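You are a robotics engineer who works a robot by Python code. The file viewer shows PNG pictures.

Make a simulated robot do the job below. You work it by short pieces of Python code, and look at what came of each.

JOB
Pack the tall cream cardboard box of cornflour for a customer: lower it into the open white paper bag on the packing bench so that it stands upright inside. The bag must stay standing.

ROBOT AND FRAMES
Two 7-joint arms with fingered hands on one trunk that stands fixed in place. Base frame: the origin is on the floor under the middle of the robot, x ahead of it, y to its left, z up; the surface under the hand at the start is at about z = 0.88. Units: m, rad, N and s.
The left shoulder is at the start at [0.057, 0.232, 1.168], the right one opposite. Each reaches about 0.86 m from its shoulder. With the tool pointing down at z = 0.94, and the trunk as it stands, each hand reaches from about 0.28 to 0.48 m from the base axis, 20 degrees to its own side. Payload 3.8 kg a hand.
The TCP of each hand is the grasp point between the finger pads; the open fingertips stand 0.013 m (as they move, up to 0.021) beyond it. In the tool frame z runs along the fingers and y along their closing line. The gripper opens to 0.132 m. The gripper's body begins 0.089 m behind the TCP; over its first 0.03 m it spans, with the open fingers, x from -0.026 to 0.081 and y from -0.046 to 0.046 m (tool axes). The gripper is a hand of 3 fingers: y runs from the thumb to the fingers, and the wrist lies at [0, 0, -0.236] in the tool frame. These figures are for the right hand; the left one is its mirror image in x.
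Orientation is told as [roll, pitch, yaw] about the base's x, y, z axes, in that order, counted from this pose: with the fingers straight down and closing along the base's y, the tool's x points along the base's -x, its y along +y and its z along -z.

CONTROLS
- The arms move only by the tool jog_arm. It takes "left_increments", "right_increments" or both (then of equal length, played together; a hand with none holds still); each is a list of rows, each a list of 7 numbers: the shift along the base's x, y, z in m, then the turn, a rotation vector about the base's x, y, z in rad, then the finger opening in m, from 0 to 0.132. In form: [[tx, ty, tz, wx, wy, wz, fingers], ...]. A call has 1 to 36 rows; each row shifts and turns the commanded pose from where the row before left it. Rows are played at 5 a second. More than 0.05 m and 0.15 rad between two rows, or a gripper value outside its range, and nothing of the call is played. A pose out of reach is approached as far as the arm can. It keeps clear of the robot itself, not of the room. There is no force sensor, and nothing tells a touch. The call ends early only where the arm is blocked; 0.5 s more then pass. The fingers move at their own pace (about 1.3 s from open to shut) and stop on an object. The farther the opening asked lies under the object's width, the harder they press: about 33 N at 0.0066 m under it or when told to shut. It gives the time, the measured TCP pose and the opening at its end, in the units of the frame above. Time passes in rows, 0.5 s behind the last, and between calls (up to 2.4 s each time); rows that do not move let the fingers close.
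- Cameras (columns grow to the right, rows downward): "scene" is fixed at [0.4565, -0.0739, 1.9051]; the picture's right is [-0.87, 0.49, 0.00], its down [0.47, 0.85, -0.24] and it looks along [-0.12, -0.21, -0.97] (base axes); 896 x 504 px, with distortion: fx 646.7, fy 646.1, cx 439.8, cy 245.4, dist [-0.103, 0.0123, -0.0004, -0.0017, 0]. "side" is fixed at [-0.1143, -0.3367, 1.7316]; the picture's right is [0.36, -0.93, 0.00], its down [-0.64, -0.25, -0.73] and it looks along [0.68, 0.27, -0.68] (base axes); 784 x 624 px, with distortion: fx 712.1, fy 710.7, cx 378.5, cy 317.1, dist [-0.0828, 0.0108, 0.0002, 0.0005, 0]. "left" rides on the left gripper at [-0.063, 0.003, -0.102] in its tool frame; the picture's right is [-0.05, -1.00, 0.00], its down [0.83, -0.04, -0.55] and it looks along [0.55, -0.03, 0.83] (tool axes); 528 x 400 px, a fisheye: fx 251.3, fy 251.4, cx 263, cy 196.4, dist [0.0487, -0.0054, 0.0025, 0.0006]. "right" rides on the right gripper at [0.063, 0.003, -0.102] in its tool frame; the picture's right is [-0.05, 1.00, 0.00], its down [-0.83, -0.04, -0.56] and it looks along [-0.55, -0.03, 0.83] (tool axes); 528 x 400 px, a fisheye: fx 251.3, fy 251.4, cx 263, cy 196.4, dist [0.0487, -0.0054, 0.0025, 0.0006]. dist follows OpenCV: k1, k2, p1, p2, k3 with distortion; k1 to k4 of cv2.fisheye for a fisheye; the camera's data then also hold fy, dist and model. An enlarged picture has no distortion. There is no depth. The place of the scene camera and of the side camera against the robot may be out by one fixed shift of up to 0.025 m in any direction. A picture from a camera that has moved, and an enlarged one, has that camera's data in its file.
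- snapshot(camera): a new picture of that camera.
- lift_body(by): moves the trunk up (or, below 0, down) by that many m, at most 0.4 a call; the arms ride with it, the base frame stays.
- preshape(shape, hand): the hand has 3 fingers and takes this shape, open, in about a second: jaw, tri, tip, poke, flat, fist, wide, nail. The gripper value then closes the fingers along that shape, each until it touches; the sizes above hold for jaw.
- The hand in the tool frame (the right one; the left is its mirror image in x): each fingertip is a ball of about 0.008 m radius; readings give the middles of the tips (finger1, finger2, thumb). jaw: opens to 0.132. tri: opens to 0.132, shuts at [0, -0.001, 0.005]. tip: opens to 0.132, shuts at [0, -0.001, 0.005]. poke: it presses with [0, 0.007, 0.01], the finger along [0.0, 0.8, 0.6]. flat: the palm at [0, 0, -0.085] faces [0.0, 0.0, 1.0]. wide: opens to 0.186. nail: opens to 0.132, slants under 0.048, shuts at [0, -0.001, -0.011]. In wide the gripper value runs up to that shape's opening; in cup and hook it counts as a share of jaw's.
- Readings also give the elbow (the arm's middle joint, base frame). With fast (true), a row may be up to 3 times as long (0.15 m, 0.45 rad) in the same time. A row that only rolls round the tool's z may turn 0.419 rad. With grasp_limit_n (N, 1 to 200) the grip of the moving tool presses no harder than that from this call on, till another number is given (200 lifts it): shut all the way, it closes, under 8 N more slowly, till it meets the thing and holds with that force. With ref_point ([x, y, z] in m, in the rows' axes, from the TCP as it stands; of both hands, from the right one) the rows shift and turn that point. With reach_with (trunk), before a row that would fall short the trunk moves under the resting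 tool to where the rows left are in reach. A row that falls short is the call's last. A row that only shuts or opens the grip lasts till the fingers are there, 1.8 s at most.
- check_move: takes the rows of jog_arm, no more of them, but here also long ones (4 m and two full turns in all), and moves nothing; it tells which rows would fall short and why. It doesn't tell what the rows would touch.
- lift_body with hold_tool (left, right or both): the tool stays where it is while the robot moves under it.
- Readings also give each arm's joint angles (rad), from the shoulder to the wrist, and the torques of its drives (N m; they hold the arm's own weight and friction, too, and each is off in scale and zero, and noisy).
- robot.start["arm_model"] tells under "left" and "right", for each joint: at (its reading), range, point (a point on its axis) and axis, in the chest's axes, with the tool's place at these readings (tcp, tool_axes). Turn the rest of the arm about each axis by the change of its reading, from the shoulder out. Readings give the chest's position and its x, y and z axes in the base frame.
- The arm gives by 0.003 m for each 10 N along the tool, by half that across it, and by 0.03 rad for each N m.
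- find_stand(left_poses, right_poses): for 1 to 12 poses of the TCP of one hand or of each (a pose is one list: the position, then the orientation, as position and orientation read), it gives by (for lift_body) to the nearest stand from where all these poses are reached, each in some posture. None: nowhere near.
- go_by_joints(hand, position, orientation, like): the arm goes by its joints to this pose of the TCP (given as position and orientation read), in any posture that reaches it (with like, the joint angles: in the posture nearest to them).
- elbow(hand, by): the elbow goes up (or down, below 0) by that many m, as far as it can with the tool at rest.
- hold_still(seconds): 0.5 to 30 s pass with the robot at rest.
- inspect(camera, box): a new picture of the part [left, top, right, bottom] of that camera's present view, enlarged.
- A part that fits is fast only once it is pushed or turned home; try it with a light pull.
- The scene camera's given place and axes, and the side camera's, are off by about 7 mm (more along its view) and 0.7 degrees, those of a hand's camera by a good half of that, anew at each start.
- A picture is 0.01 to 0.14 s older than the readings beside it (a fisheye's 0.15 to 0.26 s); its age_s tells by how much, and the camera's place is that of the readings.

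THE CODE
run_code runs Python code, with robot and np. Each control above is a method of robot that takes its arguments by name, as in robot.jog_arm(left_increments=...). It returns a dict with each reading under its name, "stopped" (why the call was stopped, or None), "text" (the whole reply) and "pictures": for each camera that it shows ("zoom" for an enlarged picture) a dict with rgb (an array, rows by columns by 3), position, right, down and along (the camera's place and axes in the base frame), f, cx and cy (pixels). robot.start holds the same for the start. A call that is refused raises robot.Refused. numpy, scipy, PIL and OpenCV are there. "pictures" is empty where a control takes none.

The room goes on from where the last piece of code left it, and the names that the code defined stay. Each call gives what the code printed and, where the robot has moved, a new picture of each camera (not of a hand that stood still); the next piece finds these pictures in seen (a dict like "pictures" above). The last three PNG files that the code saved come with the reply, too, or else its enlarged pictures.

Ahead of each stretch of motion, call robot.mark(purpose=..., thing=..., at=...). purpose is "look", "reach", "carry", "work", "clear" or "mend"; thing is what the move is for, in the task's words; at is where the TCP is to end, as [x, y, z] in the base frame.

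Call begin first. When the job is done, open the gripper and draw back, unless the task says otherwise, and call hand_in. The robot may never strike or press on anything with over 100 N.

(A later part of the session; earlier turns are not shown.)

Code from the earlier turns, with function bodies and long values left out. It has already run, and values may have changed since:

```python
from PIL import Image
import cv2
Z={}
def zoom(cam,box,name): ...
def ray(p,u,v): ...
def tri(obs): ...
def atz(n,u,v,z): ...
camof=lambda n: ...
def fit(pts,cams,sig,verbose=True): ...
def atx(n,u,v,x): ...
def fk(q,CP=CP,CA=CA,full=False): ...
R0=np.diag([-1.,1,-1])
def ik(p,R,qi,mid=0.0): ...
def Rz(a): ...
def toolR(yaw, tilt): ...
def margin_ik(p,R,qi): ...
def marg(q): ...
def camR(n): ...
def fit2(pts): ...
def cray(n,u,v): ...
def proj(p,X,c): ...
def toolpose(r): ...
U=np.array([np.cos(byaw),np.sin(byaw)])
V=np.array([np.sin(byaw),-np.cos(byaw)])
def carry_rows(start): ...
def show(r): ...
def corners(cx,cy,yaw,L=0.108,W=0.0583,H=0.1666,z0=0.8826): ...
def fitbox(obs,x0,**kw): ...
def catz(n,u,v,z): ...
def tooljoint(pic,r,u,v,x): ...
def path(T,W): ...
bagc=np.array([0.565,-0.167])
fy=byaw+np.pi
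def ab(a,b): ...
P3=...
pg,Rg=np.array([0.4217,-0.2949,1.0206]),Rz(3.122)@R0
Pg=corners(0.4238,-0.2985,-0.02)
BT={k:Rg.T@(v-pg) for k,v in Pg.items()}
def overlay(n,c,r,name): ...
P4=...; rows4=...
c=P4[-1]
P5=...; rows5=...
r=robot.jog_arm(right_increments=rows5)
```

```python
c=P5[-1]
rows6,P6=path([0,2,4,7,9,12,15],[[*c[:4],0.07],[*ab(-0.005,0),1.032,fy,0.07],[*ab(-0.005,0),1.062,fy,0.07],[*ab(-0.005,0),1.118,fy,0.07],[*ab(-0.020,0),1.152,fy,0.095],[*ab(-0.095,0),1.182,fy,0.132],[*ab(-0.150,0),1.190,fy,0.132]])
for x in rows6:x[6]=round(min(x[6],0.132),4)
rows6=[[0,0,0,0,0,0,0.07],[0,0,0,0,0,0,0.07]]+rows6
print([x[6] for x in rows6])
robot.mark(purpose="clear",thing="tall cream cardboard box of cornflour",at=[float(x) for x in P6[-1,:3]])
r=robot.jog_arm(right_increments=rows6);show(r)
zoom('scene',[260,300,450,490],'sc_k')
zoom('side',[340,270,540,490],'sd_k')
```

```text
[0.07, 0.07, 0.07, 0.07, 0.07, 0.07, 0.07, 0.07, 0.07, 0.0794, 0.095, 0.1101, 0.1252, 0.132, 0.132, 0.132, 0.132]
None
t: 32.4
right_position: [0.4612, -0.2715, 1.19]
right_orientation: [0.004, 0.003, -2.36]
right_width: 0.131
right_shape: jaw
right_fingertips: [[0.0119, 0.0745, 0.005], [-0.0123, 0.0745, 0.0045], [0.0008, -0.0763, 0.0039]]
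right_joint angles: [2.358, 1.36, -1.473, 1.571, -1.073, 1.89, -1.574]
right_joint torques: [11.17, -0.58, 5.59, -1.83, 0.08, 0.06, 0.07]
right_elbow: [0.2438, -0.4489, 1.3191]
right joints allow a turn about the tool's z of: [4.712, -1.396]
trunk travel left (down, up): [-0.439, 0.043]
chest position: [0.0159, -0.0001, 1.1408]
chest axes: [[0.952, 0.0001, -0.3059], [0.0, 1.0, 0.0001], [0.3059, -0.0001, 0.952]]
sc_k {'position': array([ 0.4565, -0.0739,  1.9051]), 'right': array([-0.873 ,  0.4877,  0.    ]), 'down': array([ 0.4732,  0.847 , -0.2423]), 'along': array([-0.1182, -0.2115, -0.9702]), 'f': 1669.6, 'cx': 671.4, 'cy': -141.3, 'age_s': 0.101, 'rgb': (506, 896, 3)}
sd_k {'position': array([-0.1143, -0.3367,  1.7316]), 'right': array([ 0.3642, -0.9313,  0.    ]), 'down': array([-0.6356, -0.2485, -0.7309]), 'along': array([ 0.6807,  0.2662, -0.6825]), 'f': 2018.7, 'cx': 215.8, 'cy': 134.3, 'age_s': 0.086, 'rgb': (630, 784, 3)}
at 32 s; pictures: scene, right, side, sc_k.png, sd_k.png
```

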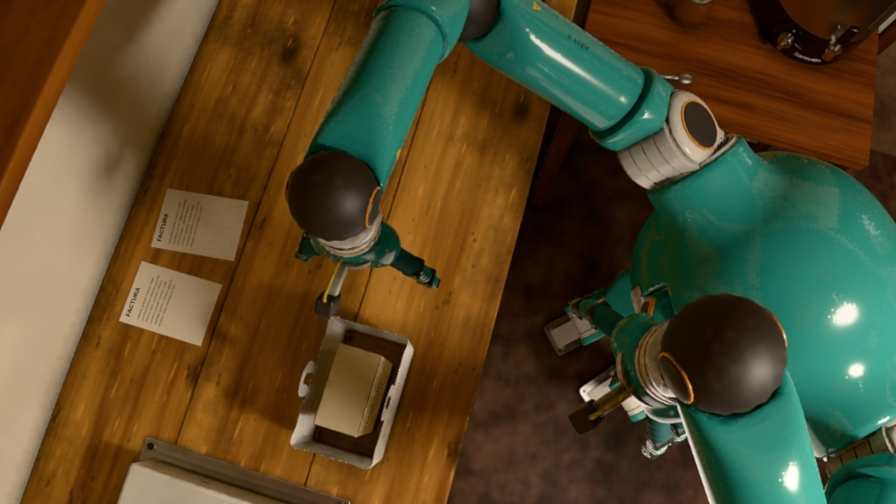

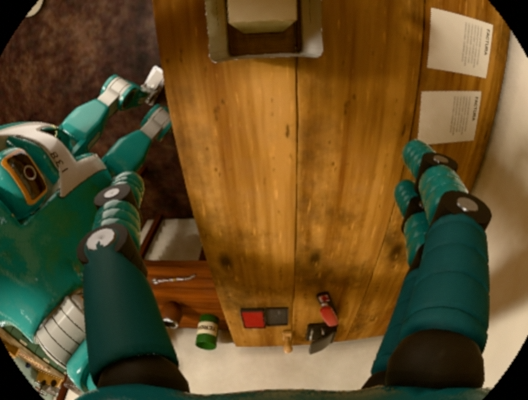

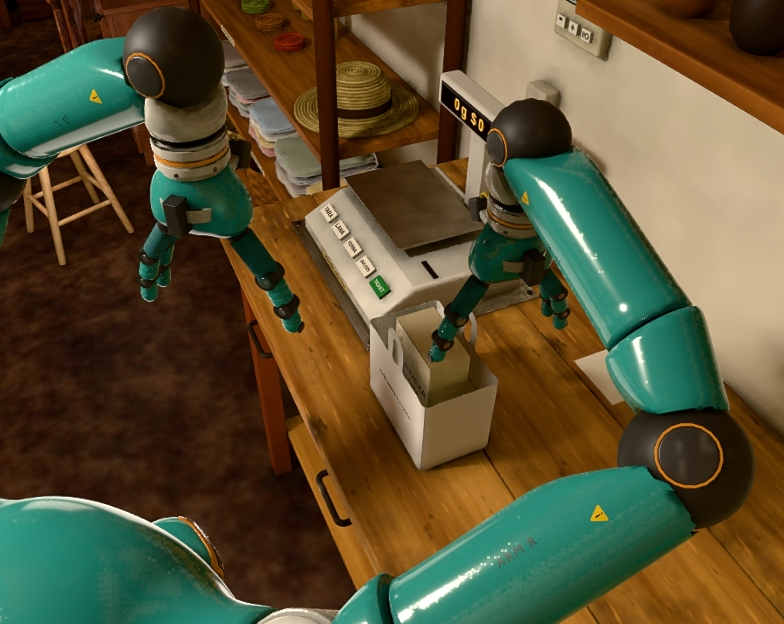

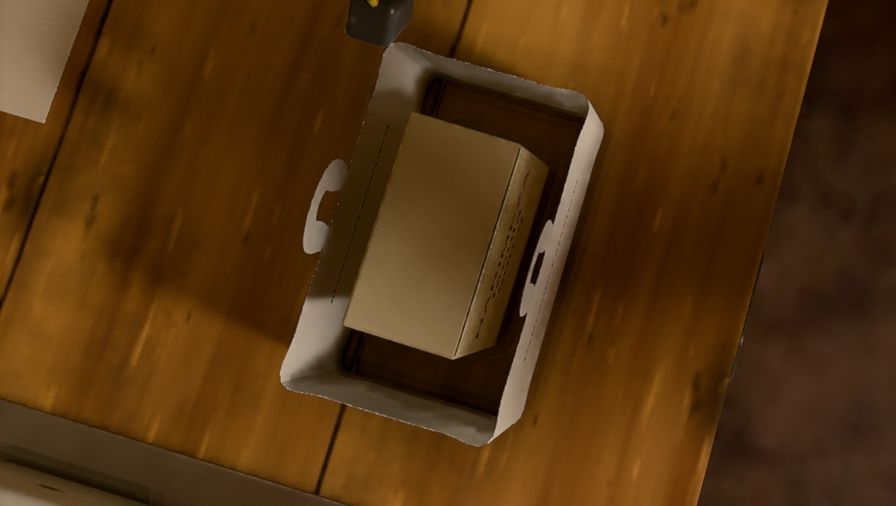

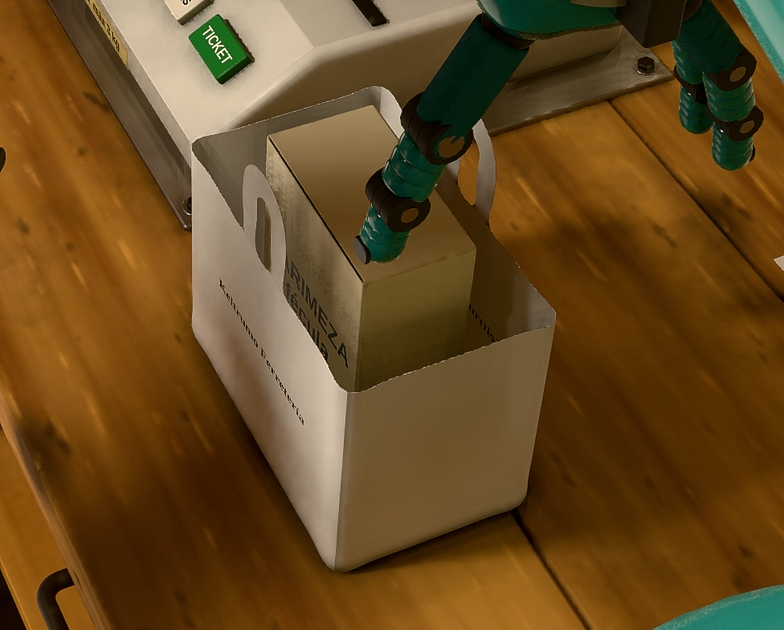

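```python
def ctri(obs):
    A=np.zeros((3,3));b=np.zeros(3)
    for n,u,v in obs:
        o,d=cray(n,u,v);M=np.eye(3)-np.outer(d,d);A+=M;b+=M@o
    return np.linalg.solve(A,b)
T=[ctri(o) for o in [[('sc_k',521,144),('sd_k',362,282)],[('sc_k',413,112),('sd_k',477,248)],[('sc_k',343,325),('sd_k',374,104)],[('sc_k',454,359),('sd_k',266,135)]]]
print(np.round(T,4));m=np.mean(T,0);print('centre in bag axes',(m[:2]-bagc)@U,(m[:2]-bagc)@V)
```

```text
[[ 0.5049 -0.1841  1.0541]
 [ 0.5456 -0.226   1.0529]
 [ 0.623  -0.1502  1.0531]
 [ 0.5823 -0.1085  1.053 ]]
centre in bag axes -0.0008893069360545775 -0.0006138971090220415
at 32 s; pictures: none, as the robot has not moved
```

Request:
hand_in()

```text
Handed in.
```

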